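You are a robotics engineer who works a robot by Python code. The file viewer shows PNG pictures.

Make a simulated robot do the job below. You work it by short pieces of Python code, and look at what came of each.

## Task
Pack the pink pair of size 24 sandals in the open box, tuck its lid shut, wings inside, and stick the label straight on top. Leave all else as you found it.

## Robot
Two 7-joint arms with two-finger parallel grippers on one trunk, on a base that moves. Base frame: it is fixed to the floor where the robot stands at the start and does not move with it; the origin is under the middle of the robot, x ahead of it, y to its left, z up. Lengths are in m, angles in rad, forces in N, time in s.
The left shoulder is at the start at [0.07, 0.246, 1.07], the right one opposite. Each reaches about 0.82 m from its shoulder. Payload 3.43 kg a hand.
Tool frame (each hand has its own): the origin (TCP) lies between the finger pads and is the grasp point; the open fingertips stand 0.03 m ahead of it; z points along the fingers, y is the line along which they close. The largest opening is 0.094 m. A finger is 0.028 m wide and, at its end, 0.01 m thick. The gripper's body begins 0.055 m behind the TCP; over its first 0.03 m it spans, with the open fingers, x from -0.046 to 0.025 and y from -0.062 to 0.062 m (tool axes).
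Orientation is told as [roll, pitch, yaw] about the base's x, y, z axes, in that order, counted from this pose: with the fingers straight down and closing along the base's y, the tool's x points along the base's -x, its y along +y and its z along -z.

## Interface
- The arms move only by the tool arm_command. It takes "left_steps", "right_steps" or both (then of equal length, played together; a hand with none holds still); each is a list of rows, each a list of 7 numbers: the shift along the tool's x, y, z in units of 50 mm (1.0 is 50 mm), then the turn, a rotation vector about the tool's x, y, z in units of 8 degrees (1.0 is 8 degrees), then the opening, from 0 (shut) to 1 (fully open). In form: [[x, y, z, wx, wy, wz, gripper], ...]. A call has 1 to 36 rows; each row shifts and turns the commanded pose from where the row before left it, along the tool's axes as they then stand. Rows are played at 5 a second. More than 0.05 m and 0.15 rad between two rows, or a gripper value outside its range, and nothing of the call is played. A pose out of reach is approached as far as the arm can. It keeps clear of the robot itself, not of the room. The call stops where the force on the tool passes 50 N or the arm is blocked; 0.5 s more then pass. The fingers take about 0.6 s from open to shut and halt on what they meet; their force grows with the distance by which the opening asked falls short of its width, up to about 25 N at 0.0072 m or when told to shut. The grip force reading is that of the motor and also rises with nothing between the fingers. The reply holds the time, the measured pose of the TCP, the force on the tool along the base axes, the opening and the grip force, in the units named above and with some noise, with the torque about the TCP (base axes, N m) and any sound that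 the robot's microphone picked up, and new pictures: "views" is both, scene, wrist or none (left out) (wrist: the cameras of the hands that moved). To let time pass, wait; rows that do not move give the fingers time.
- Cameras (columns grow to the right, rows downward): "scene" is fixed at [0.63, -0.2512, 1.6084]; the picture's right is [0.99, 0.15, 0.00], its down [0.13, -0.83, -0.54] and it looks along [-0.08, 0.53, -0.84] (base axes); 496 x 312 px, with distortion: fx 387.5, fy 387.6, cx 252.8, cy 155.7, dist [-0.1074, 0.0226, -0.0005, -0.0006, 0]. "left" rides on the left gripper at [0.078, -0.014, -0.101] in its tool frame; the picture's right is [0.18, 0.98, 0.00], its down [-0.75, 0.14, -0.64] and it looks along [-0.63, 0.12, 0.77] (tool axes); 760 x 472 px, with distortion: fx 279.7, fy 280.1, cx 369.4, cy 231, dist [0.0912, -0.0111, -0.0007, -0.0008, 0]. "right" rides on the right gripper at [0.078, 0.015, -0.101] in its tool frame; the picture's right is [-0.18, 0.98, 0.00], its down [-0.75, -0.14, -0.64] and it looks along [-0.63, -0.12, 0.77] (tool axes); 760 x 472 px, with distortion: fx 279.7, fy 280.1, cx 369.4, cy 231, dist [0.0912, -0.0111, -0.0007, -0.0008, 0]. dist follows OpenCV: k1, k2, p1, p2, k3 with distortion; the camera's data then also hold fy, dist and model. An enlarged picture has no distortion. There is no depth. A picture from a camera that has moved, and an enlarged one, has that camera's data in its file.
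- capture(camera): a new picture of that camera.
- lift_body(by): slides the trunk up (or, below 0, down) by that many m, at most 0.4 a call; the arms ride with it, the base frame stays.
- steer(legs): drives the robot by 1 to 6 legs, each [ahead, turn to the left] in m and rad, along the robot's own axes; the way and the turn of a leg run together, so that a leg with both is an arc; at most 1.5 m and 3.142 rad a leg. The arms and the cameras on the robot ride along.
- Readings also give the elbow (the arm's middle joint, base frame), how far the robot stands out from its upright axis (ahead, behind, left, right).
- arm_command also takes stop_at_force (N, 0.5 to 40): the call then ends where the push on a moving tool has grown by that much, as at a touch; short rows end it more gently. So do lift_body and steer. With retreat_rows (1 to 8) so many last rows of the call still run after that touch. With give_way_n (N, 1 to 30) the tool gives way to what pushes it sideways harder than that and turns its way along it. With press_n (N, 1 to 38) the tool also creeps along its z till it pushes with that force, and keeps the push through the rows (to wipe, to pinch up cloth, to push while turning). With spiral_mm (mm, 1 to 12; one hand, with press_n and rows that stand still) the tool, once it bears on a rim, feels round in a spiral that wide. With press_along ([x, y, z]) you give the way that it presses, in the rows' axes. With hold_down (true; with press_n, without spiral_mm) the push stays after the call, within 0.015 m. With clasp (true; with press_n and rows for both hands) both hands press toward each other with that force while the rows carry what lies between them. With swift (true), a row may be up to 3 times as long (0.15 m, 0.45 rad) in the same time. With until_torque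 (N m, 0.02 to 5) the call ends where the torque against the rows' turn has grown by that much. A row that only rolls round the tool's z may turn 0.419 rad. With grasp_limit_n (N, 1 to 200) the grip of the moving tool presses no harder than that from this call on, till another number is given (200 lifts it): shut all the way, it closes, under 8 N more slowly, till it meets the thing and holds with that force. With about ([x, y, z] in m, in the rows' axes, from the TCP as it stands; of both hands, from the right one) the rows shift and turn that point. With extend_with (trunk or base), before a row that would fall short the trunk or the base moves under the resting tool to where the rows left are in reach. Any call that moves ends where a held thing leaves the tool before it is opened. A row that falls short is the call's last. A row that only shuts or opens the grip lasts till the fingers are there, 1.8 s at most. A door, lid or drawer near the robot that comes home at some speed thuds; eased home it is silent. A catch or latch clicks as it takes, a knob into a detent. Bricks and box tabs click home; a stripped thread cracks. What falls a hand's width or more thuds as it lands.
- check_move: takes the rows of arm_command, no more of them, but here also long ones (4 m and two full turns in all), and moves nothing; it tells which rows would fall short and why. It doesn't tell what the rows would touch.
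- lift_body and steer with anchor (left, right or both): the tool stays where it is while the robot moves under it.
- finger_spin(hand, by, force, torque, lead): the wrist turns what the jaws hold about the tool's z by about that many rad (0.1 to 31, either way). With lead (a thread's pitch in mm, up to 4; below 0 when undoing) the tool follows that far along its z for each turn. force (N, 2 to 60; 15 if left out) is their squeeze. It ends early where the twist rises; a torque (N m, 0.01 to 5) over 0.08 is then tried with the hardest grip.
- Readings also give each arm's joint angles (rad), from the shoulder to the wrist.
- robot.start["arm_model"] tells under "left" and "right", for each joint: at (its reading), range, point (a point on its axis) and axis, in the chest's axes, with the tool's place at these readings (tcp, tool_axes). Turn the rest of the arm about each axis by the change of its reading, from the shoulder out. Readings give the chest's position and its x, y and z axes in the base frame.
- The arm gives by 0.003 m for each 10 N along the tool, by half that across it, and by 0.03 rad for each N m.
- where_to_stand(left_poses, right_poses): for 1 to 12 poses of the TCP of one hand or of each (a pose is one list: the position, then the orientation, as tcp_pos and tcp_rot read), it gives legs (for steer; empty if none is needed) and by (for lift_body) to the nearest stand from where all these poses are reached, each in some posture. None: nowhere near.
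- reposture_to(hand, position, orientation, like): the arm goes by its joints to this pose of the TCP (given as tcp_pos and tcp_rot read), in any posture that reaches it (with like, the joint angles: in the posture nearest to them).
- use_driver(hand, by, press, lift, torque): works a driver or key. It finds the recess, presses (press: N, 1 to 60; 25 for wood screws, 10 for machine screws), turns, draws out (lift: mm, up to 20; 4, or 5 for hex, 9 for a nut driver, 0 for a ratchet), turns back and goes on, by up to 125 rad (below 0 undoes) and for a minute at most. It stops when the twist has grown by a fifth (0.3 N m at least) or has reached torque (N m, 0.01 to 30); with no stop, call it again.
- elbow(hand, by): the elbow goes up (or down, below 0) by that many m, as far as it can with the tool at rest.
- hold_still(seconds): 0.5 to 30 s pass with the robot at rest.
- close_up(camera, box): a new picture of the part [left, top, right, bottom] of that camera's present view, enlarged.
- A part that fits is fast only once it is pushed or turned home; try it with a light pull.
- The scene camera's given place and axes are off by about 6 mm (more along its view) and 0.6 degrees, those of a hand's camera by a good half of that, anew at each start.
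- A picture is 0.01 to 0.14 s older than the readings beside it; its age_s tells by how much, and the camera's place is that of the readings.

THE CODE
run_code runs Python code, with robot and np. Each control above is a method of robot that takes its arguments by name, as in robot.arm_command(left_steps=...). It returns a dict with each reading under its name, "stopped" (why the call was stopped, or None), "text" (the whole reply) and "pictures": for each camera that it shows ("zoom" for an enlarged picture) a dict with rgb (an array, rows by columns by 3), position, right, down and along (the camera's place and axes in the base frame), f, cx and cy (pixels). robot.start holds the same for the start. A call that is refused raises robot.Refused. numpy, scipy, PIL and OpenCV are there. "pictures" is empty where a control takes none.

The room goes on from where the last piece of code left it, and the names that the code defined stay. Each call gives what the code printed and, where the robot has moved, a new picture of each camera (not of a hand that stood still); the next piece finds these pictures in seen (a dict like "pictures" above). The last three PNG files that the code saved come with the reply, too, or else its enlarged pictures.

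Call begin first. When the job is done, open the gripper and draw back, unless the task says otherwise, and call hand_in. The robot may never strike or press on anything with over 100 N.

Request:
begin()

```text
The code runs in /workdir/runs/start0.
time_s: 0.0
left_tcp_pos: [0.4634, 0.3599, 1.0028]
left_tcp_rot: [-0.002, 0.0, 0.0]
left_force: [-0.9, -0.3, 0.2]
left_moment: [0.01, 0.0, 0.0]
left_grip_width: 0.094
left_grasp_force: 0.1
left_joint angles: [2.854, 0.002, -0.321, 1.836, 0.436, -1.213, -0.028]
left_elbow: [0.1792, 0.2555, 1.3412]
right_tcp_pos: [0.3515, -0.0717, 0.985]
right_tcp_rot: [0.001, 0.0, 0.001]
right_force: [-0.7, -0.2, -0.2]
right_moment: [-0.02, 0.04, -0.01]
right_grip_width: 0.094
right_grasp_force: 0.1
right_joint angles: [2.932, 0.185, 0.674, 2.164, -0.037, -1.115, 1.148]
right_elbow: [0.1569, -0.2806, 1.3452]
trunk travel left (down, up): [-0.65, 0.19]
robot x, y, heading: [0.0035, 0.0008, -0.0]
stands out: [0.513, 0.272, 0.423, 0.353]
chest position: [0.0002, 0.0002, 1.071]
chest axes: [[1.0, 0.0, -0.0001], [0.0, 1.0, -0.0001], [0.0001, 0.0001, 1.0]]
at 0 s; pictures: scene, right, left
```

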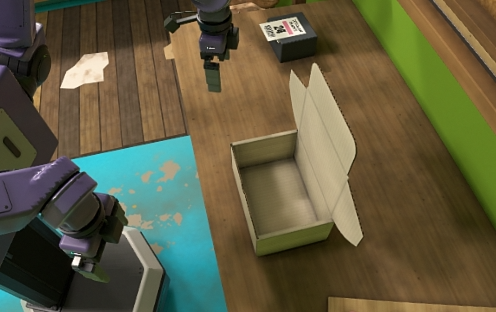

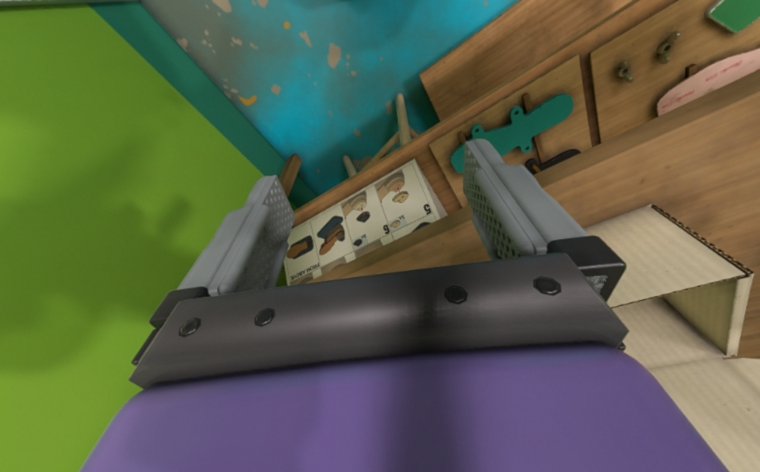

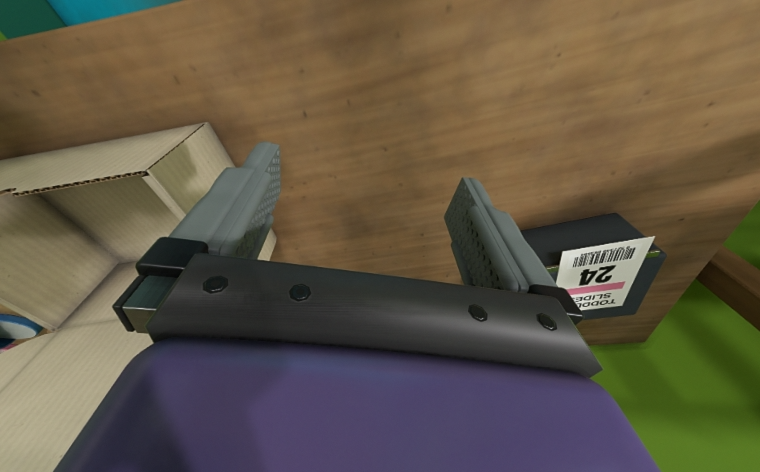

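```python
import numpy as np, cv2
from PIL import Image
print(robot.start.keys())
print(robot.start['text'])
for k,v in robot.start['pictures'].items():
    print(k,{a:(b if a!='rgb' else b.shape) for a,b in v.items()})
print(robot.start['arm_model'])
r=robot.close_up(camera='scene',box=[180,40,420,280])
r=robot.close_up(camera='right',box=[260,0,760,310])
```

```text
dict_keys(['stopped', 'text', 'time_s', 'left_tcp_pos', 'left_tcp_rot', 'left_force', 'left_moment', 'left_grip_width', 'left_grasp_force', 'left_joint angles', 'left_elbow', 'right_tcp_pos', 'right_tcp_rot', 'right_force', 'right_moment', 'right_grip_width', 'right_grasp_force', 'right_joint angles', 'right_elbow', 'trunk travel left (down, up)', 'robot x, y, heading', 'stands out', 'chest position', 'chest axes', 'pictures', 'arm_model'])
time_s: 0.0
left_tcp_pos: [0.4634, 0.3599, 1.0028]
left_tcp_rot: [-0.002, 0.0, 0.0]
left_force: [-0.9, -0.3, 0.2]
left_moment: [0.01, 0.0, 0.0]
left_grip_width: 0.094
left_grasp_force: 0.1
left_joint angles: [2.854, 0.002, -0.321, 1.836, 0.436, -1.213, -0.028]
left_elbow: [0.1792, 0.2555, 1.3412]
right_tcp_pos: [0.3515, -0.0717, 0.985]
right_tcp_rot: [0.001, 0.0, 0.001]
right_force: [-0.7, -0.2, -0.2]
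right_moment: [-0.02, 0.04, -0.01]
right_grip_width: 0.094
right_grasp_force: 0.1
right_joint angles: [2.932, 0.185, 0.674, 2.164, -0.037, -1.115, 1.148]
right_elbow: [0.1569, -0.2806, 1.3452]
trunk travel left (down, up): [-0.65, 0.19]
robot x, y, heading: [0.0035, 0.0008, -0.0]
stands out: [0.513, 0.272, 0.423, 0.353]
chest position: [0.0002, 0.0002, 1.071]
chest axes: [[1.0, 0.0, -0.0001], [0.0, 1.0, -0.0001], [0.0001, 0.0001, 1.0]]
scene {'position': array([ 0.63  , -0.2512,  1.6084]), 'right': array([0.9887, 0.1499, 0.    ]), 'down': array([ 0.1264, -0.8335, -0.5378]), 'along': array([-0.0806,  0.5318, -0.843 ]), 'f': 387.5, 'cx': 252.8, 'cy': 155.7, 'fy': 387.6, 'dist': array([-0.1074,  0.0226, -0.0005, -0.0006,  0.    ]), 'model': 'radial', 'age_s': 0.076, 'rgb': (312, 496, 3)}
right {'position': array([ 0.2731, -0.0561,  1.087 ]), 'right': array([1.832e-01, 9.831e-01, 5.000e-04]), 'down': array([ 0.7539, -0.1409,  0.6417]), 'along': array([ 0.631 , -0.1172, -0.7669]), 'f': 279.7, 'cx': 369.4, 'cy': 231.0, 'fy': 280.1, 'dist': array([ 0.0912, -0.0111, -0.0007, -0.0008,  0.    ]), 'model': 'radial', 'age_s': 0.025, 'rgb': (472, 760, 3)}
left {'position': array([0.3849, 0.3436, 1.1055]), 'right': array([-1.832e-01,  9.831e-01, -7.000e-04]), 'down': array([0.753 , 0.1408, 0.6428]), 'along': array([ 0.632 ,  0.1172, -0.7661]), 'f': 279.7, 'cx': 369.4, 'cy': 231.0, 'fy': 280.1, 'dist': array([ 0.0912, -0.0111, -0.0007, -0.0008,  0.    ]), 'model': 'radial', 'age_s': 0.027, 'rgb': (472, 760, 3)}
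{'left': {'at': [2.85379, 0.00244, -0.32079, 1.83644, 0.43598, -1.21318, -0.02758], 'range': [[-1.15192, 2.96706], [-0.40143, 2.56563], [-2.56563, 2.56563], [0.03491, 2.51327], [-2.86234, 2.86234], [-2.86234, 2.86234], [-3.00197, 3.00197]], 'point': [[0.0699, 0.177, 0.0001], [0.0699, 0.2462, 0.0001], [0.0945, 0.2464, 0.0834], [0.179, 0.2563, 0.2697], [0.2802, 0.2913, 0.2402], [0.4629, 0.3604, 0.1237], [0.4629, 0.3604, 0.0687]], 'axis': [[0.0, -1.0, -0.0001], [-0.9589, 0.0, 0.2838], [-0.2838, -0.0024, -0.9589], [-0.3031, 0.949, 0.0873], [-0.8033, -0.3037, 0.5123], [0.0236, -0.8656, 0.5002], [-0.0005, 0.0, 1.0]], 'slides': [False, False, False, False, False, False, False], 'tcp': [0.463, 0.3604, -0.0663], 'tool_axes': [[-1.0, 0.0, -0.0005], [0.0, 1.0, 0.0], [0.0005, 0.0, -1.0]]}, 'right': {'at': [2.93146, 0.18431, 0.6737, 2.16368, -0.03578, -1.11492, 1.14895], 'range': [[-1.15192, 2.96706], [-0.40143, 2.56563], [-2.56563, 2.56563], [0.03491, 2.51327], [-2.86234, 2.86234], [-2.86234, 2.86234], [-3.00197, 3.00197]], 'point': [[0.0699, -0.1771, 0.0001], [0.0699, -0.2464, 0.0001], [0.0877, -0.2623, 0.0836], [0.1526, -0.2812, 0.2769], [0.2284, -0.2102, 0.2377], [0.351, -0.0712, 0.1059], [0.3511, -0.0712, 0.0509]], 'axis': [[0.0, -1.0, -0.0001], [0.978, 0.0, -0.2085], [0.2049, -0.1833, 0.9615], [-0.5803, 0.7683, 0.2701], [0.5392, 0.611, -0.5796], [0.7908, -0.3534, -0.4999], [0.0006, 0.0005, -1.0]], 'slides': [False, False, False, False, False, False, False], 'tcp': [0.3511, -0.0711, -0.0841], 'tool_axes': [[-1.0, -0.0012, -0.0006], [-0.0012, 1.0, 0.0005], [0.0006, 0.0005, -1.0]]}}
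at 0 s; pictures: 002_zoom.png, 003_zoom.png
```

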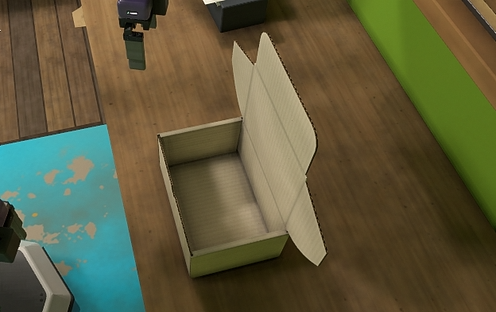

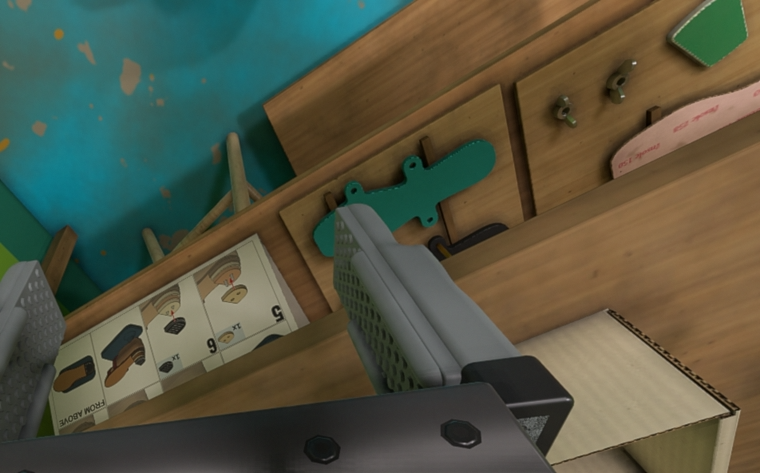

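```python
from scipy.spatial.transform import Rotation as Rot
np.set_printoptions(precision=4,suppress=True,linewidth=150)
R0=np.diag([-1.,1,-1])
def rpy2R(r): return Rot.from_euler('xyz',r).as_matrix()@R0
def R2rpy(R): return Rot.from_matrix(R@R0).as_euler('xyz')
def ray(p,uv):
    K=np.array([[p['f'],0,p['cx']],[0,p.get('fy',p['f']),p['cy']],[0,0,1.]])
    d=np.array(p.get('dist',np.zeros(5)),float) if p.get('dist') is not None else np.zeros(5)
    n=cv2.undistortPointsIter(np.array([[uv]],float),K,d,None,None,(cv2.TERM_CRITERIA_COUNT|cv2.TERM_CRITERIA_EPS,100,1e-9))[0,0]
    v=p['right']*n[0]+p['down']*n[1]+p['along']
    return np.array(p['position'],float),v/np.linalg.norm(v)
def onz(p,uv,z):
    o,v=ray(p,uv); return o+v*(z-o[2])/v[2]
def onplane(p,uv,P,n):
    o,v=ray(p,uv); return o+v*((np.array(P)-o)@n)/(v@n)
def proj(p,X):
    X=np.atleast_2d(np.array(X,float))-p['position']
    c=np.stack([X@p['right'],X@p['down'],X@p['along']],1)
    K=np.array([[p['f'],0,p['cx']],[0,p.get('fy',p['f']),p['cy']],[0,0,1.]])
    d=np.array(p.get('dist',np.zeros(5)),float) if p.get('dist') is not None else np.zeros(5)
    return cv2.projectPoints(c,np.zeros(3),np.zeros(3),K,d)[0][:,0]
def tri(*obs):
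    A=np.zeros((3,3));b=np.zeros(3);rs=[]
    for p,uv in obs:
        o,v=ray(p,uv);M=np.eye(3)-np.outer(v,v);A+=M;b+=M@o;rs.append((o,M))
    X=np.linalg.solve(A,b)
    return X,[round(float(np.linalg.norm(M@(X-o))),4) for o,M in rs]
def save(p,name,box=None,s=1,rot=False):
    a=p['rgb'] if isinstance(p,dict) else p
    im=Image.fromarray(np.asarray(a).astype(np.uint8))
    if box: im=im.crop(box)
    if s!=1: im=im.resize((int(im.width*s),int(im.height*s)),Image.BICUBIC)
    if rot: im=im.rotate(180)
    im.save(name)
S=robot.start['pictures']
print('near-left top corner', tri((S['scene'],(231,143)),(S['left'],(206,123))))
print('near-left top corner alt', tri((S['scene'],(231,143)),(S['left'],(148,173))))
print('near-right top corner', tri((S['scene'],(255,238)),(S['right'],(751,273))))
print('near-right bottom corner', tri((S['scene'],(258,256)),(S['right'],(652,205))))
save(S['scene'],'a.png',s=2.5)
save(S['left'],'b.png',box=(0,100,330,472),s=3)
```

```text
near-left top corner (array([0.4981, 0.2343, 0.8735]), [0.0083, 0.0083])
near-left top corner alt (array([0.5135, 0.2084, 0.9202]), [0.0007, 0.0007])
near-right top corner (array([0.5324, 0.0908, 0.9162]), [0.1011, 0.1011])
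near-right bottom corner (array([0.5415, 0.0926, 0.8268]), [0.1065, 0.1065])
at 0 s; pictures: a.png, b.png
```

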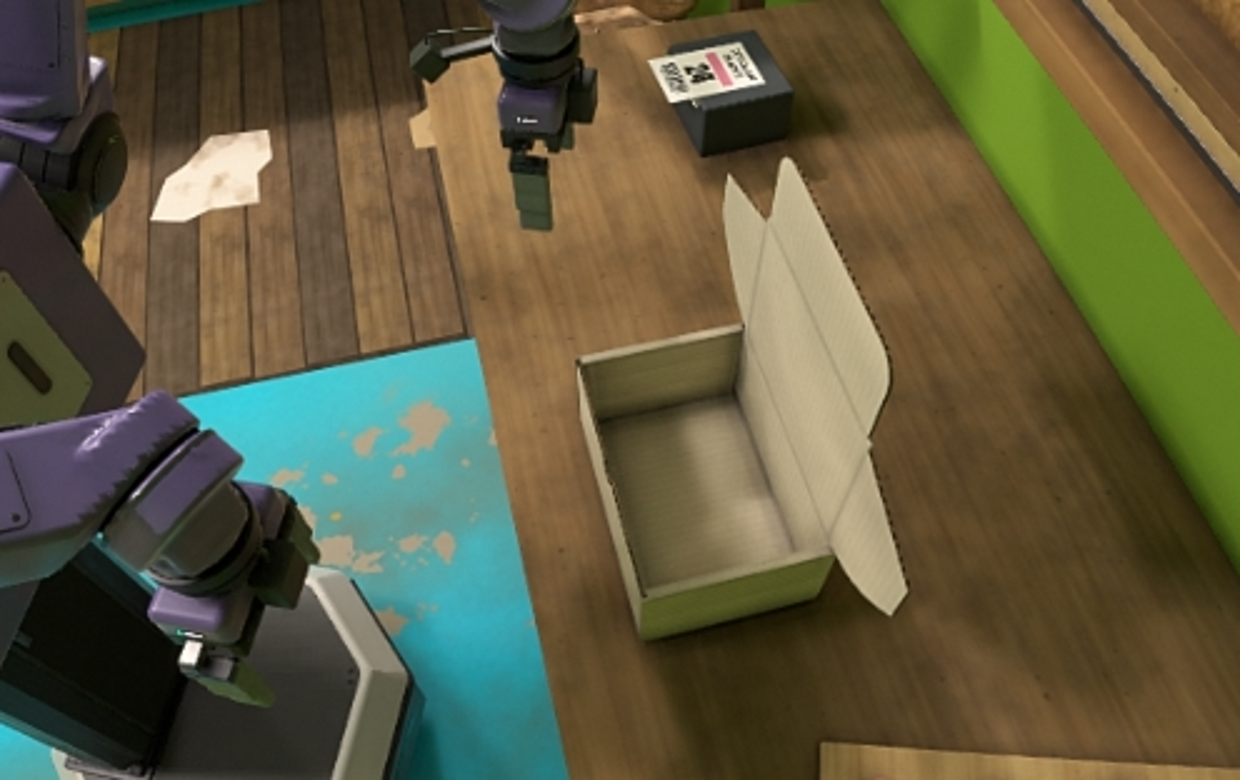

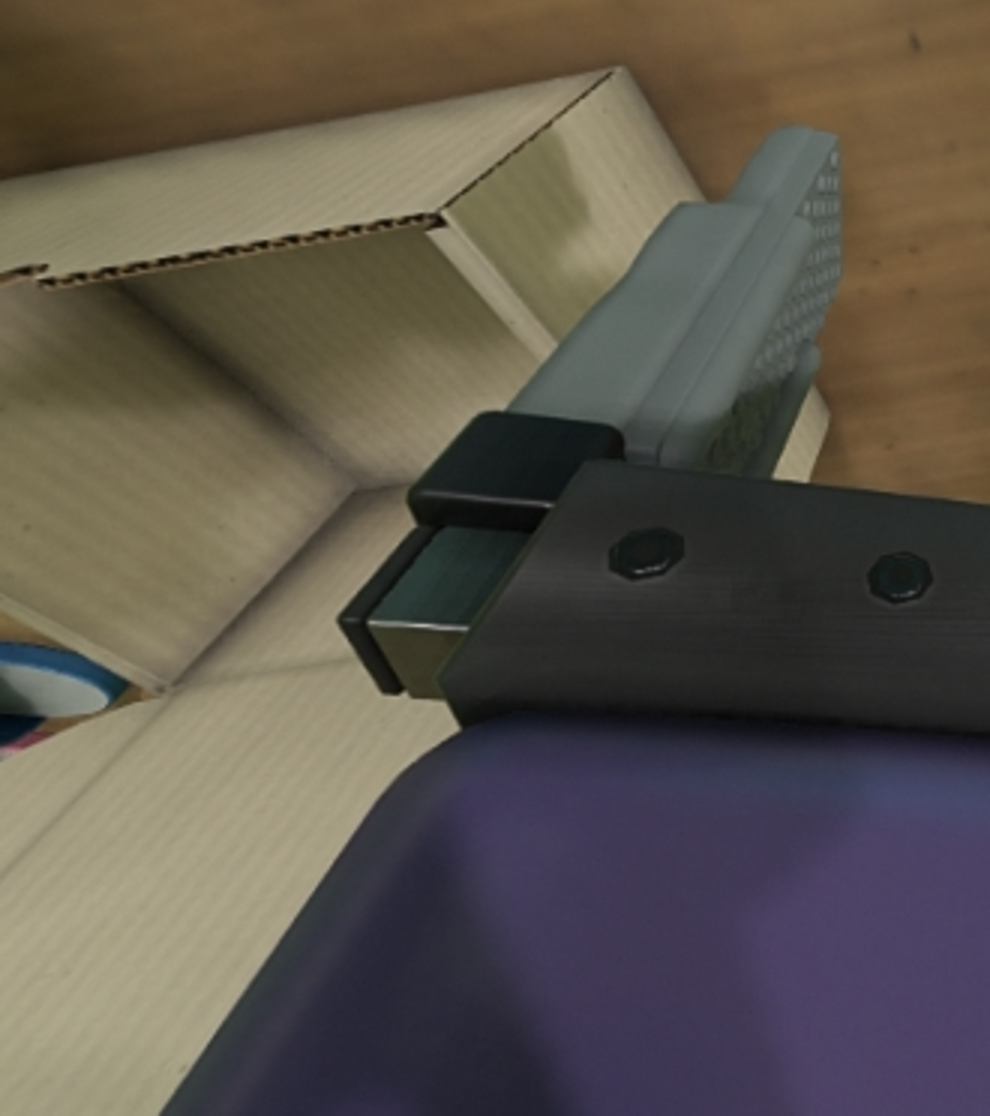

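```python
ST=dict(robot.start)
GR={'left':1.0,'right':1.0}
def upd(r):
    for k,v in r.items():
        if k not in('pictures','text'): ST[k]=v
    return r
def pose(h): return np.array(ST[h+'_tcp_pos'],float),rpy2R(ST[h+'_tcp_rot'])
def mkrows(p0,Ra,p1,Rb,g0,g1,n=None,step=0.03,ang=0.12):
    rv=Rot.from_matrix(Ra.T@Rb).as_rotvec()
    if n is None: n=max(1,int(np.ceil(np.linalg.norm(p1-p0)/step)),int(np.ceil(np.linalg.norm(rv)/ang)))
    rows=[];R=Ra.copy()
    for i in range(n):
        d=R.T@((p1-p0)/n)
        rows.append(list(d/0.05)+list(rv/n/np.radians(8))+[float(np.clip(g0+(g1-g0)*(i+1)/n,0,1))])
        R=R@Rot.from_rotvec(rv/n).as_matrix()
    return [[float(x) for x in r] for r in rows]
def asR(R,cur):
    if R is None: return cur
    R=np.array(R,float)
    return R if R.shape==(3,3) else rpy2R(R)
def pathrows(h,wps,step=0.03,ang=0.12,g=None,start=None):
    p,R=pose(h) if start is None else start;rows=[];g=GR[h] if g is None else g
    for w in wps:
        p1=np.array(w[0],float) if w[0] is not None else p
        R1=asR(w[1] if len(w)>1 else None,R)
        rows+=mkrows(p,R,p1,R1,g,g,step=step,ang=ang);p,R=p1,R1
    return rows
def rep(r,hs=('left','right')):
    for h in hs:
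        print(h,'pos',np.array(ST[h+'_tcp_pos']),'rot',np.array(ST[h+'_tcp_rot']),'F',ST[h+'_force'],'M',ST[h+'_moment'],'w',ST[h+'_grip_width'],'gf',ST[h+'_grasp_force'])
    if r.get('stopped'): print('STOPPED:',r['stopped'])
    for l in r['text'].split('\n'):
        if not any(l.startswith(x) for x in('time_s','left_','right_','trunk','robot x','stands','chest','at ')): print('  >',l)
def go(h,wps,step=0.03,ang=0.12,g=None,views='none',quiet=False,**kw):
    if g is not None: GR[h]=g
    rows=pathrows(h,wps,step,ang)
    for i in range(0,len(rows),36):
        r=upd(robot.arm_command(**{h+'_steps':rows[i:i+36]},views=views,**kw))
        if r.get('stopped'): break
    if not quiet or r.get('stopped'): rep(r,(h,))
    return r
def chk(h,wps):
    rows=pathrows(h,wps,step=0.1,ang=0.3)
    r=robot.check_move(**{h+'_steps':rows[:36]});print(r['text']);return r
def grip(h,g,n=3,**kw):
    GR[h]=g
    r=upd(robot.arm_command(**{h+'_steps':[[0,0,0,0,0,0,g]]*n},views='none',**kw));rep(r,(h,));return r
def cap(c):
    r=robot.capture(camera=c);return r['pictures'][c]
def zoom(c,box):
    r=robot.close_up(camera=c,box=list(box));return r['pictures']['zoom']
r=upd(robot.lift_body(by=0.15));rep(r)
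chk('right',[([0.40,-0.25,1.2],[0,0,-0.8])])
```

```text
left pos [0.4628 0.3613 1.1518] rot [-0.002  0.     0.   ] F [0.7, -0.3, -0.4] M [0.01, 0.01, 0.01] w 0.094 gf 0.0
right pos [ 0.3518 -0.0719  1.1353] rot [0.001 0.    0.001] F [1.2, 0.5, -0.5] M [-0.01, 0.03, 0.03] w 0.094 gf 0.1
every row is in reach
at 2 s; pictures: scene, right, left
```

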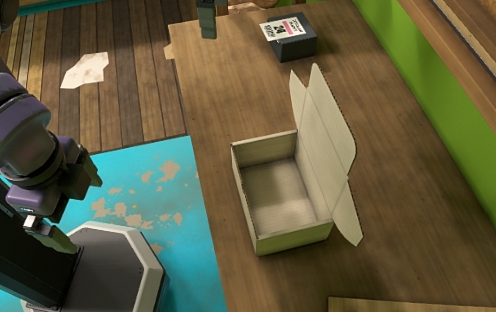

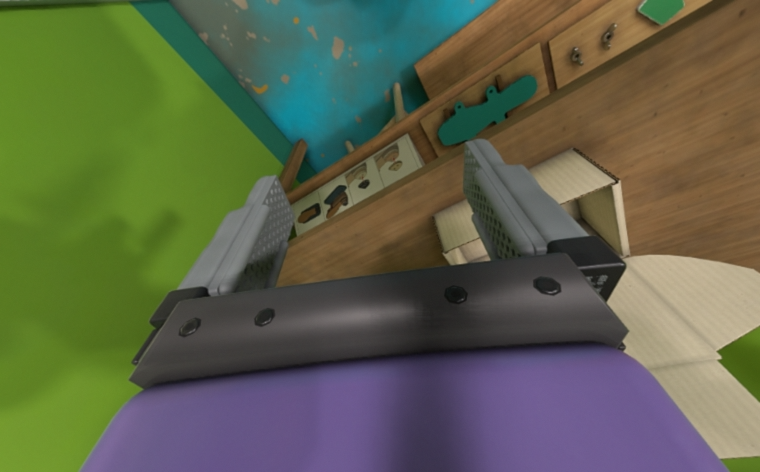

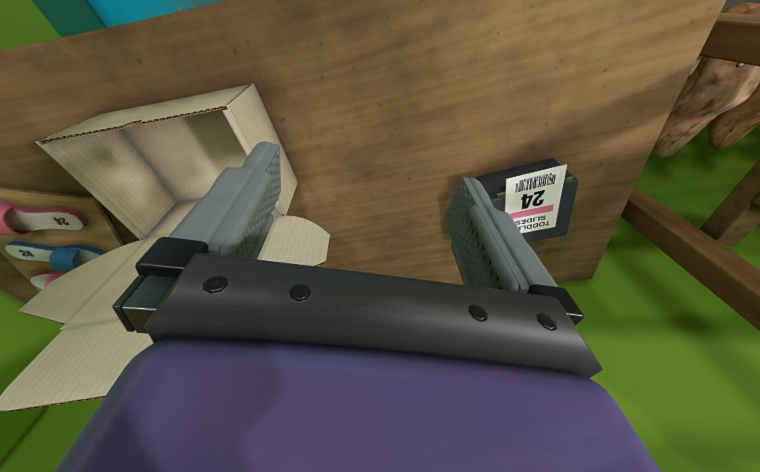

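```python
p=seen['right']
for uv in [(130,0),(285,168),(170,5),(310,160)]: print(uv,onz(p,uv,0))
p=seen['left']
for uv in [(0,188),(92,197),(122,245),(60,220),(25,253)]: print(uv,onz(p,uv,0.84))
for uv in [(223,0),(0,50),(723,0),(593,278)]: print('table',uv,onz(p,uv,0.83))
r=go('right',[([0.48,-0.27,1.18],[0,-0.45,0])])
```

```text
(130, 0) [ 0.1967 -0.8269  0.    ]
(285, 168) [ 0.8315 -0.5712  0.    ]
(170, 5) [ 0.2243 -0.7111  0.    ]
(310, 160) [ 0.8126 -0.4407  0.    ]
(0, 188) [ 0.7443 -0.1709  0.84  ]
(92, 197) [ 0.7365 -0.0512  0.84  ]
(122, 245) [ 0.8439 -0.0443  0.84  ]
(60, 220) [ 0.7979 -0.119   0.84  ]
(25, 253) [ 0.8945 -0.2112  0.84  ]
table (223, 0) [0.4317 0.1874 0.83  ]
table (0, 50) [ 0.539  -0.0701  0.83  ]
table (723, 0) [0.3418 0.7282 0.83  ]
table (593, 278) [0.7743 0.9111 0.83  ]
right pos [ 0.4805 -0.27    1.1791] rot [ 0.002 -0.447  0.001] F [0.2, 0.4, 0.6] M [0.04, -0.02, -0.01] w 0.094 gf 0.1
  > right joints allow a turn about the tool's z of: [1.745, -4.363]
at 5 s; pictures: scene, right
```

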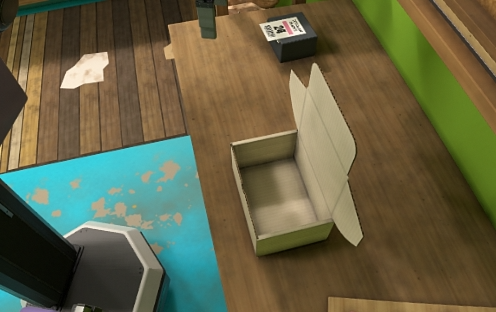

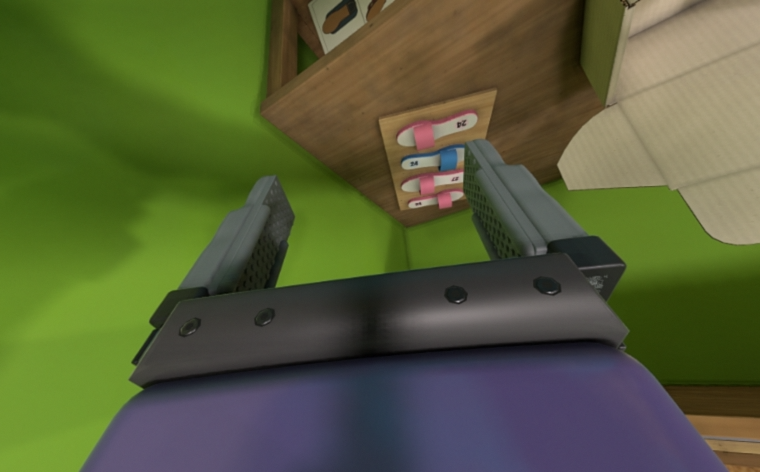

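```python
P1=seen['right']
z1=zoom('right',[360,80,520,225])
r=go('right',[([0.66,-0.22,1.13],[0,-0.5,0])])
P2=cap('right')
```

```text
right pos [ 0.6589 -0.2195  1.1324] rot [-0.002 -0.504 -0.002] F [0.0, 0.4, 0.4] M [-0.02, 0.01, -0.03] w 0.094 gf 0.1
  > right joints allow a turn about the tool's z of: [2.967, -4.189]
at 7 s; pictures: scene, right, 009_zoom.png
```

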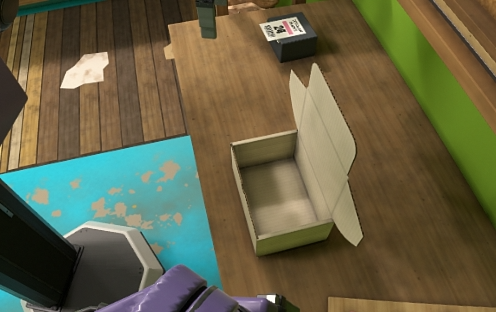

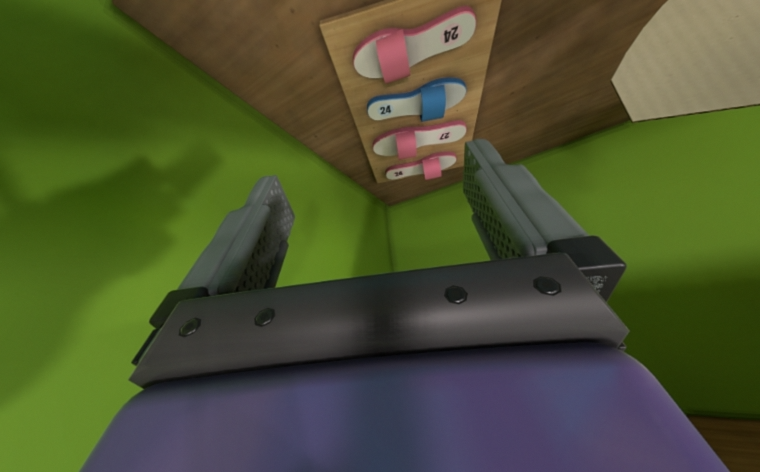

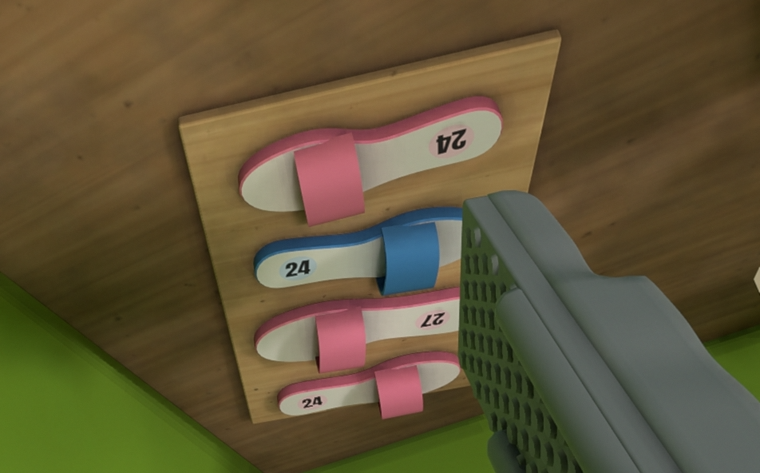

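```python
z2=zoom('right',[310,0,510,200])
print({a:(b if a!='rgb' else b.shape) for a,b in z2.items()})
save(z2,'a.png',s=1.6)
save(z1,'b.png',s=1.6)
```

```text
{'position': array([ 0.5423, -0.2035,  1.1829]), 'right': array([0.1665, 0.9821, 0.0881]), 'down': array([ 0.3497, -0.1423,  0.926 ]), 'along': array([ 0.9219, -0.1233, -0.3672]), 'f': 701.3, 'cx': 281.4, 'cy': 548.4, 'age_s': 0.019, 'rgb': (473, 760, 3)}
at 7 s; pictures: a.png, b.png
```

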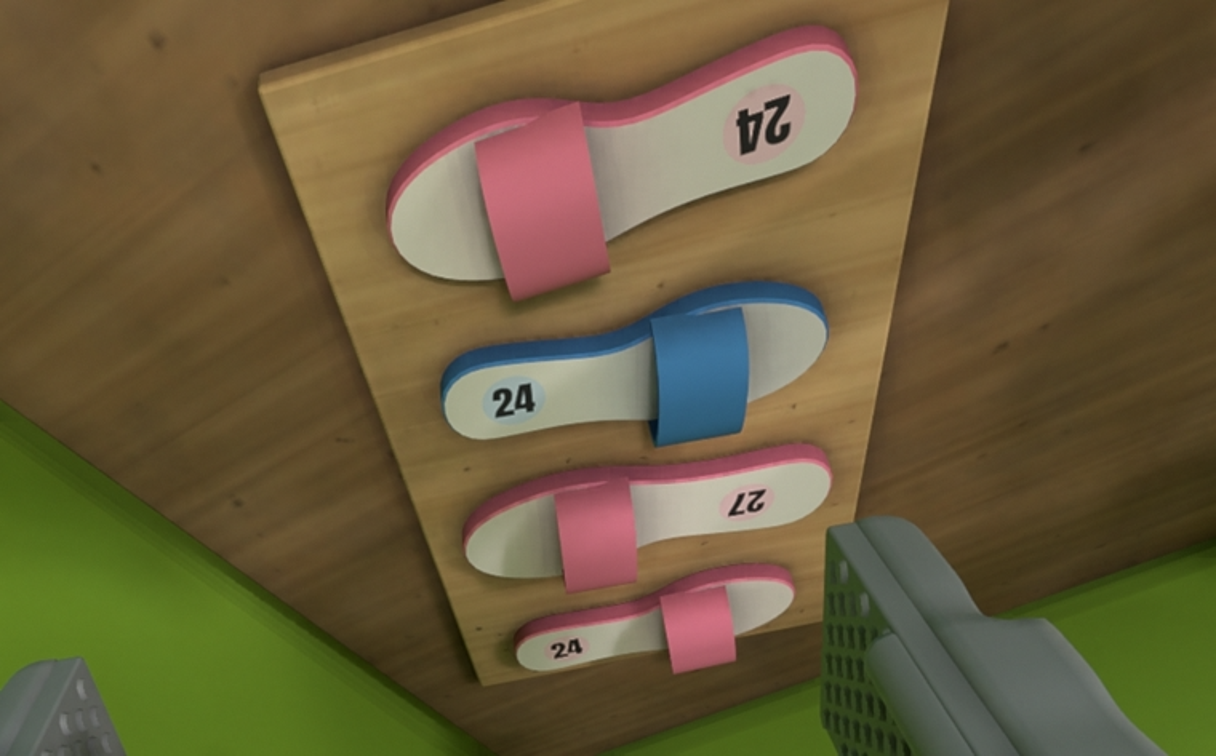

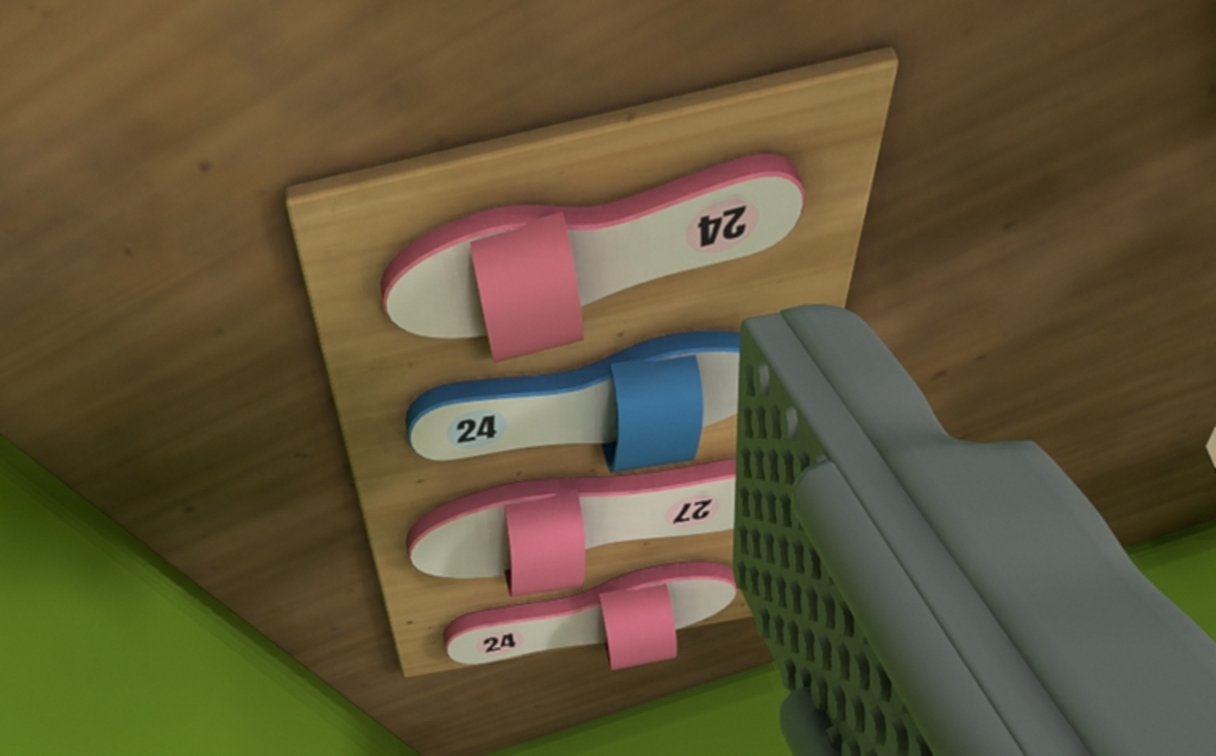

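```python
def t2(a,b): return tri((z2,np.array(a)/1.6),(z1,np.array(b)/1.6))
print('board corner',t2((260,88),(288,200)))
print('board far',t2((483,685),(407,677)))
print('24 A',t2((764,124),(722,226)))
print('24 blue',t2((514,400),(476,429)))
print('27',t2((746,501),(692,510)))
print('24 B',t2((566,648),(499,642)))
print('strap A near corner',t2((580,102),(565,211)))
print('board corner w scene',tri((z1,np.array((897,62))/1.6),(S['scene'],(328.5,298))))
def ortho(p,z,x0,x1,y0,y1,res=0.001):
    # top-down: x up, y left
    xs=np.arange(x1,x0,-res);ys=np.arange(y1,y0,-res)
    X,Y=np.meshgrid(xs,ys,indexing='ij')
    pts=np.stack([X.ravel(),Y.ravel(),np.full(X.size,z)],1)
    uv=proj(p,pts).reshape(X.shape+(2,)).astype(np.float32)
    im=cv2.remap(np.asarray(p['rgb']).astype(np.uint8),uv[...,0],uv[...,1],cv2.INTER_CUBIC)
    im=np.ascontiguousarray(im)
    g=0.05
    for x in np.arange(np.ceil(x0/g)*g,x1,g):
        i=int(round((x1-x)/res));cv2.line(im,(0,i),(12,i),(255,255,0),1);cv2.putText(im,'%.2f'%x,(14,i+4),0,0.4,(255,255,0),1)
        for y in np.arange(np.ceil(y0/g)*g,y1,g):
            cv2.drawMarker(im,(int(round((y1-y)/res)),i),(255,255,0),cv2.MARKER_CROSS,6,1)
    for y in np.arange(np.ceil(y0/g)*g,y1,g):
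        j=int(round((y1-y)/res));cv2.putText(im,'%.2f'%y,(j-15,14),0,0.4,(255,255,0),1)
    return im
save(ortho(z2,0.85,0.65,1.15,-0.40,0.0,0.0005),'a.png')
```

```text
board corner (array([ 0.7665, -0.2695,  0.8256]), [0.0004, 0.0004])
board far (array([ 1.1217, -0.2507,  0.8335]), [0.0005, 0.0005])
24 A (array([ 0.8032, -0.1162,  0.84  ]), [0.0004, 0.0004])
24 blue (array([ 0.8992, -0.2072,  0.8385]), [0.0006, 0.0006])
27 (array([ 0.9843, -0.1083,  0.842 ]), [0.0003, 0.0003])
24 B (array([ 1.0879, -0.1993,  0.8389]), [0.0004, 0.0004])
strap A near corner (array([ 0.7856, -0.1729,  0.8362]), [0.0002, 0.0002])
board corner w scene (array([ 0.7517, -0.0651,  0.8316]), [0.0005, 0.0005])
at 7 s; pictures: a.png
```

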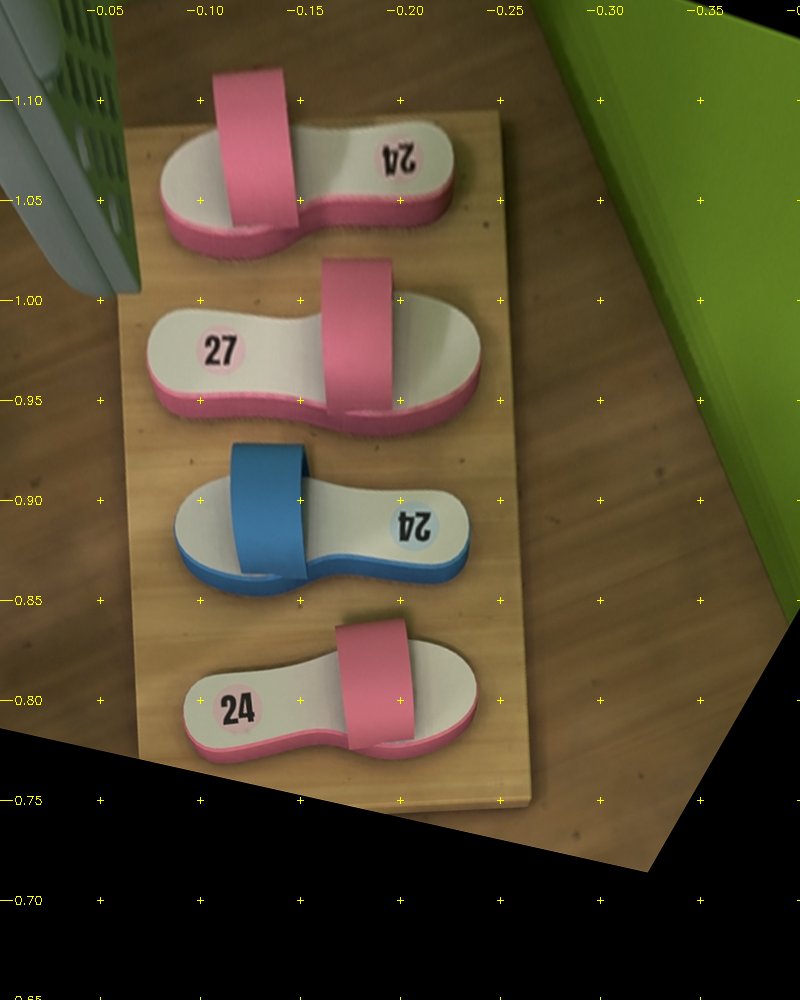

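```python
r=go('left',[([0.48,0.16,1.15],[0,-0.35,0.25])])
L1=cap('left')
r=go('left',[([0.58,0.30,1.20],[-0.35,-0.35,0.25])])
L2=cap('left')
save(L1,'a.png',s=1.6);save(L2,'b.png',s=1.6)
```

```text
left pos [0.4797 0.1614 1.1487] rot [-0.003 -0.349  0.249] F [-1.1, 0.4, -0.3] M [0.01, 0.0, -0.06] w 0.094 gf 0.1
  > left joints allow a turn about the tool's z of: [5.585, -1.92]
left pos [0.5804 0.2981 1.2014] rot [-0.347 -0.352  0.248] F [0.2, 0.7, -0.4] M [-0.01, 0.01, -0.02] w 0.094 gf 0.1
  > left joints allow a turn about the tool's z of: [4.189, -3.142]
at 13 s; pictures: scene, left, a.png, b.png
```

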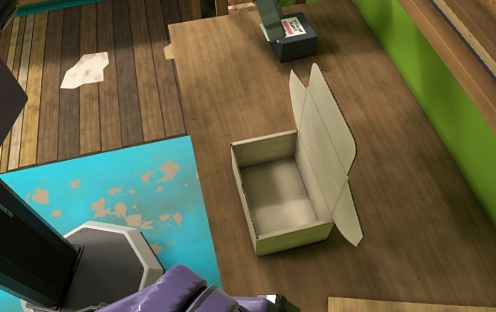

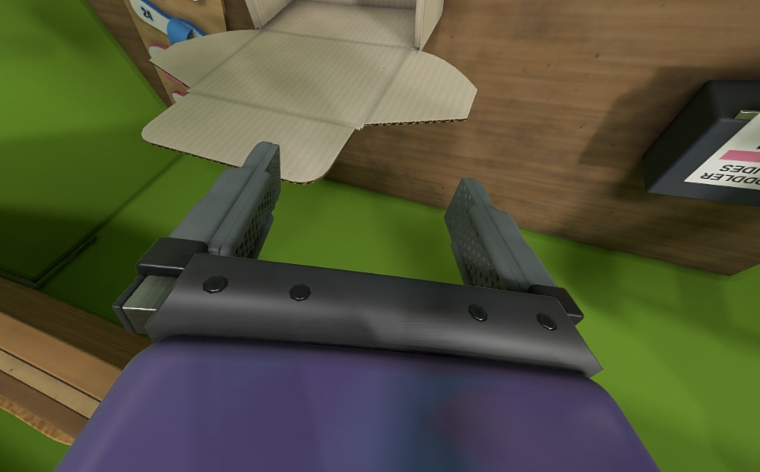

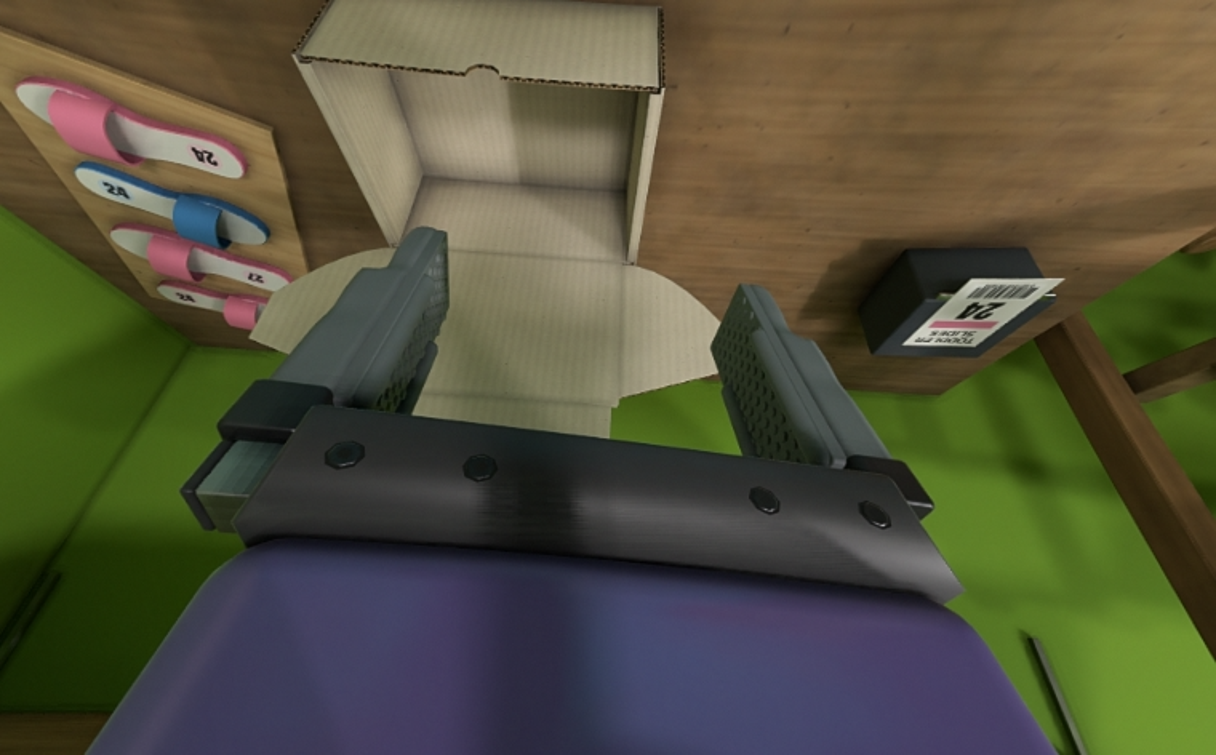

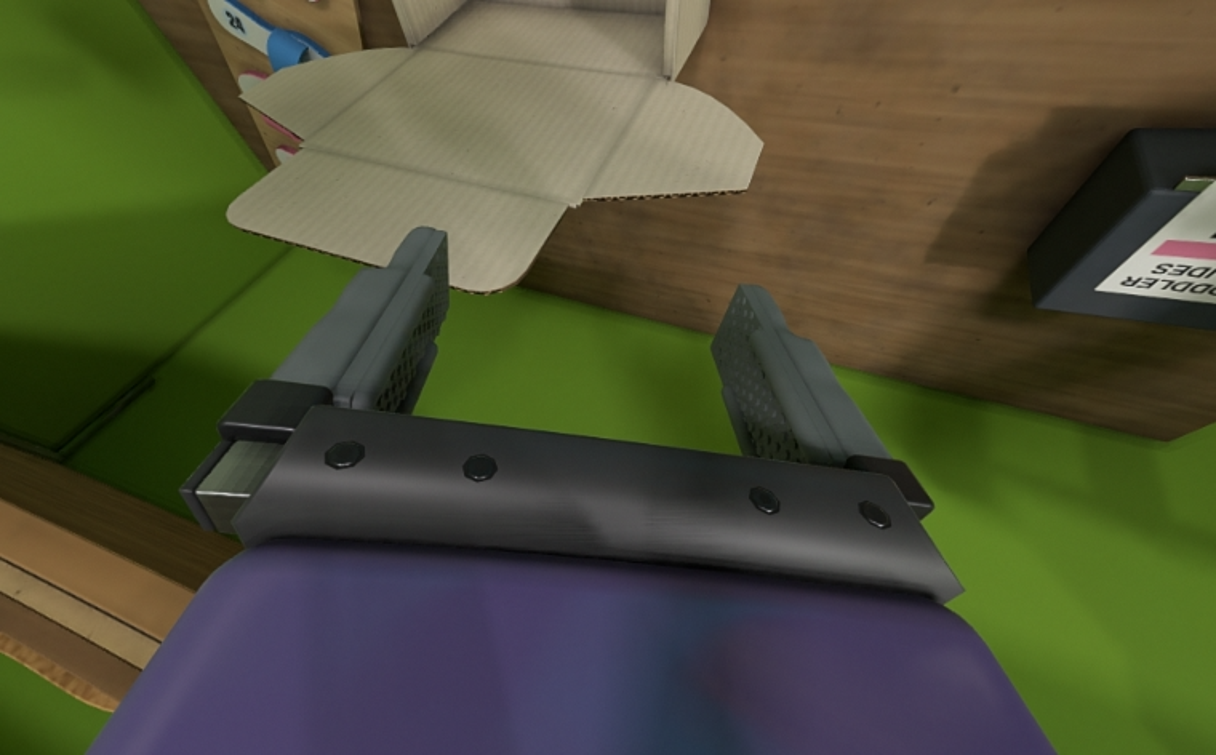

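```python
SC=S['scene']
def o(p,uv,s): return (p,(np.array(uv)+0.5)/s-0.5)
print('FR top',tri(o(L1,(293,55),1.6),o(SC,(641,600),2.5)))
print('FL top',tri(o(L1,(663,92),1.6),o(SC,(577,358),2.5),(S['left'],(148,173))))
print('BL top',tri(o(L1,(632,264),1.6),o(L2,(670,80),1.6),o(SC,(742,325),2.5)))
print('BR top',tri(o(L2,(413,47),1.6),o(SC,(833,553),2.5),(S['left'],(55,330.5))))
print('BL inner bottom',tri(o(L1,(627,192),1.6),o(SC,(736,393),2.5)))
print('BR inner bottom',tri(o(L1,(424,178),1.6),(S['left'],(118,263))))
print('FL bottom',tri(o(L1,(661,8),1.6),(S['left'],(206,123))))
print('lid TL',tri(o(L1,(617,402),1.6),o(L2,(575,205),1.6),o(SC,(768,220),2.5)))
print('lid TR',tri(o(L2,(300,146),1.6),o(SC,(870,443),2.5)))
print('L wing top tip',tri(o(L2,(748,190),1.6),o(SC,(729,174),2.5)))
print('L wing 2',tri(o(L2,(763,145),1.6),o(SC,(723,205),2.5)))
print('R wing top tip',tri(o(L2,(240,96),1.6),o(SC,(907,593),2.5),o(L1,(250,339),1.6)))
print('R wing 2',tri(o(L2,(279,70),1.6),o(SC,(892,615),2.5)))
print('flap L',tri(o(L2,(500,290),1.6),o(SC,(787,157),2.5)))
print('flap R',tri(o(L2,(229,218),1.6),o(SC,(889,365),2.5)))
```

```text
FR top (array([0.5983, 0.0005, 0.9215]), [0.0003, 0.0003])
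FL top (array([0.5132, 0.2085, 0.921 ]), [0.001, 0.0015, 0.0008])
BL top (array([0.6517, 0.2638, 0.9228]), [0.0014, 0.0032, 0.0026])
BR top (array([0.7396, 0.0604, 0.9202]), [0.0009, 0.0016, 0.0008])
BL inner bottom (array([0.6537, 0.2548, 0.8259]), [0.0008, 0.0008])
BR inner bottom (array([0.7309, 0.066 , 0.8296]), [0.0012, 0.0012])
FL bottom (array([0.5132, 0.2069, 0.8235]), [0.0002, 0.0002])
lid TL (array([0.6571, 0.2554, 1.0663]), [0.0027, 0.0032, 0.0011])
lid TR (array([0.7349, 0.0712, 1.0702]), [0.0001, 0.0001])
L wing top tip (array([0.623 , 0.3368, 1.0311]), [0.0016, 0.0016])
L wing 2 (array([0.6203, 0.3354, 0.9942]), [0.0007, 0.0007])
R wing top tip (array([ 0.769 , -0.0111,  1.0306]), [0.0006, 0.0, 0.0006])
R wing 2 (array([ 0.7686, -0.0115,  0.9903]), [0.0001, 0.0001])
flap L (array([0.6617, 0.2461, 1.1419]), [0.0009, 0.0009])
flap R (array([0.7312, 0.0823, 1.1428]), [0.0002, 0.0002])
at 13 s; pictures: none, as the robot has not moved
```

```python
TH=np.radians(22.3);U=np.array([np.cos(TH),np.sin(TH),0]);V=np.array([-np.sin(TH),np.cos(TH),0]);Z=np.array([0,0,1.])
def W(u,v,z): return U*u+V*v+Z*z
def uvz(p): p=np.array(p);return np.array([p@U,p@V,p[2]])
for z in(0.05,0.15,0.25,0.3): print(z,[onz(SC,uv,z) for uv in[(165,270),(138,228),(160,300),(85,222)]])
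for uv in[(190,137),(227,311),(168,25)]: print('edge',uvz(onz(SC,uv,0.822)))
R2=dict(S['right']);R2['position']=R2['position']+np.array([0,0,0.15])
for a,b in[((420,75),(415,67)),((452,160),(438,135)),((625,72),(576,56)),((400,94),(397,84)),((415,160),(408,135)),((295,155),(302,140))]:
    X,e=tri((S['right'],a),(R2,b));print(a,uvz(X),e)
print(robot.where_to_stand(right_poses=[[1.085,-0.125,0.88,0,-0.25,0]])['text'])
print(robot.where_to_stand(right_poses=[[1.085,-0.125,0.88,0,-0.25,0],[0.80,-0.19,0.88,0,-0.25,0],list(W(0.66,-0.114,0.88))+[0,-0.25,TH]])['text'])
print(ST['stands out'],ST['chest position'])
```

```text
0.05 [array([0.2108, 0.1334, 0.05  ]), array([0.047 , 0.2919, 0.05  ]), array([0.222 , 0.0137, 0.05  ]), array([-0.1955,  0.2799,  0.05  ])]
0.15 [array([0.2377, 0.1087, 0.15  ]), array([0.0844, 0.2571, 0.15  ]), array([ 0.2482, -0.0033,  0.15  ]), array([-0.1426,  0.2458,  0.15  ])]
0.25 [array([0.2646, 0.084 , 0.25  ]), array([0.1218, 0.2222, 0.25  ]), array([ 0.2744, -0.0203,  0.25  ]), array([-0.0896,  0.2117,  0.25  ])]
0.3 [array([0.2781, 0.0717, 0.3   ]), array([0.1405, 0.2048, 0.3   ]), array([ 0.2874, -0.0288,  0.3   ]), array([-0.0631,  0.1947,  0.3   ])]
edge [0.4673 0.1067 0.822 ]
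edge [ 0.4728 -0.3202  0.822 ]
edge [0.463  0.5507 0.822 ]
(420, 75) [ 0.551  -0.1281 -0.156 ] [0.0009, 0.0009]
(452, 160) [ 0.57   -0.1568  0.5019] [0.002, 0.002]
(625, 72) [0.5678 0.142  0.5246] [0.0006, 0.0006]
(400, 94) [ 0.5509 -0.2205 -0.0992] [0.0004, 0.0004]
(415, 160) [ 0.5358 -0.2262  0.4795] [0.0004, 0.0004]
(295, 155) [ 0.4847 -0.6695  0.0303] [0.0006, 0.0006]
legs: [[0.0, -0.464], [0.3354, 0.0], [0.0, 1.511]]
by: -0.1
legs: [[0.0, -0.464], [0.3354, 0.0], [0.0, 1.511]]
by: 0.0
[0.687, 0.272, 0.558, 0.474] [0.0008, 0.0001, 1.2196]
at 13 s; pictures: scene
```

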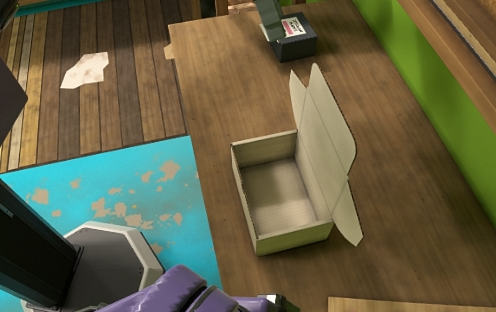

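```python
r=go('right',[([0.45,-0.22,1.22],[0,-0.2,0]),([0.33,-0.17,1.22],[0,0,0])])
r=go('left',[([0.33,0.22,1.22],[0,0,0])])
print(ST['stands out'],ST['right_elbow'],ST['left_elbow'],ST['right_joint angles'],ST['left_joint angles'])
```

```text
right pos [ 0.3291 -0.1683  1.2209] rot [-0.001 -0.001 -0.002] F [-0.2, 0.2, -0.3] M [-0.04, -0.01, -0.01] w 0.094 gf 0.1
  > right joints allow a turn about the tool's z of: [1.396, -5.76]
left pos [0.3293 0.2207 1.2188] rot [-0.002  0.001  0.003] F [0.0, 1.1, 0.4] M [0.02, 0.06, -0.01] w 0.094 gf 0.0
  > left joints allow a turn about the tool's z of: [5.585, -1.396]
[0.386, 0.272, 0.569, 0.534] [0.165, -0.4626, 1.3912] [0.1457, 0.4983, 1.3494] [2.71, 0.918, 1.052, 2.224, -0.187, -1.915, 1.742] [2.698, 1.122, 1.049, 2.258, -0.182, -2.103, 1.778]
at 18 s; pictures: scene, right, left
```

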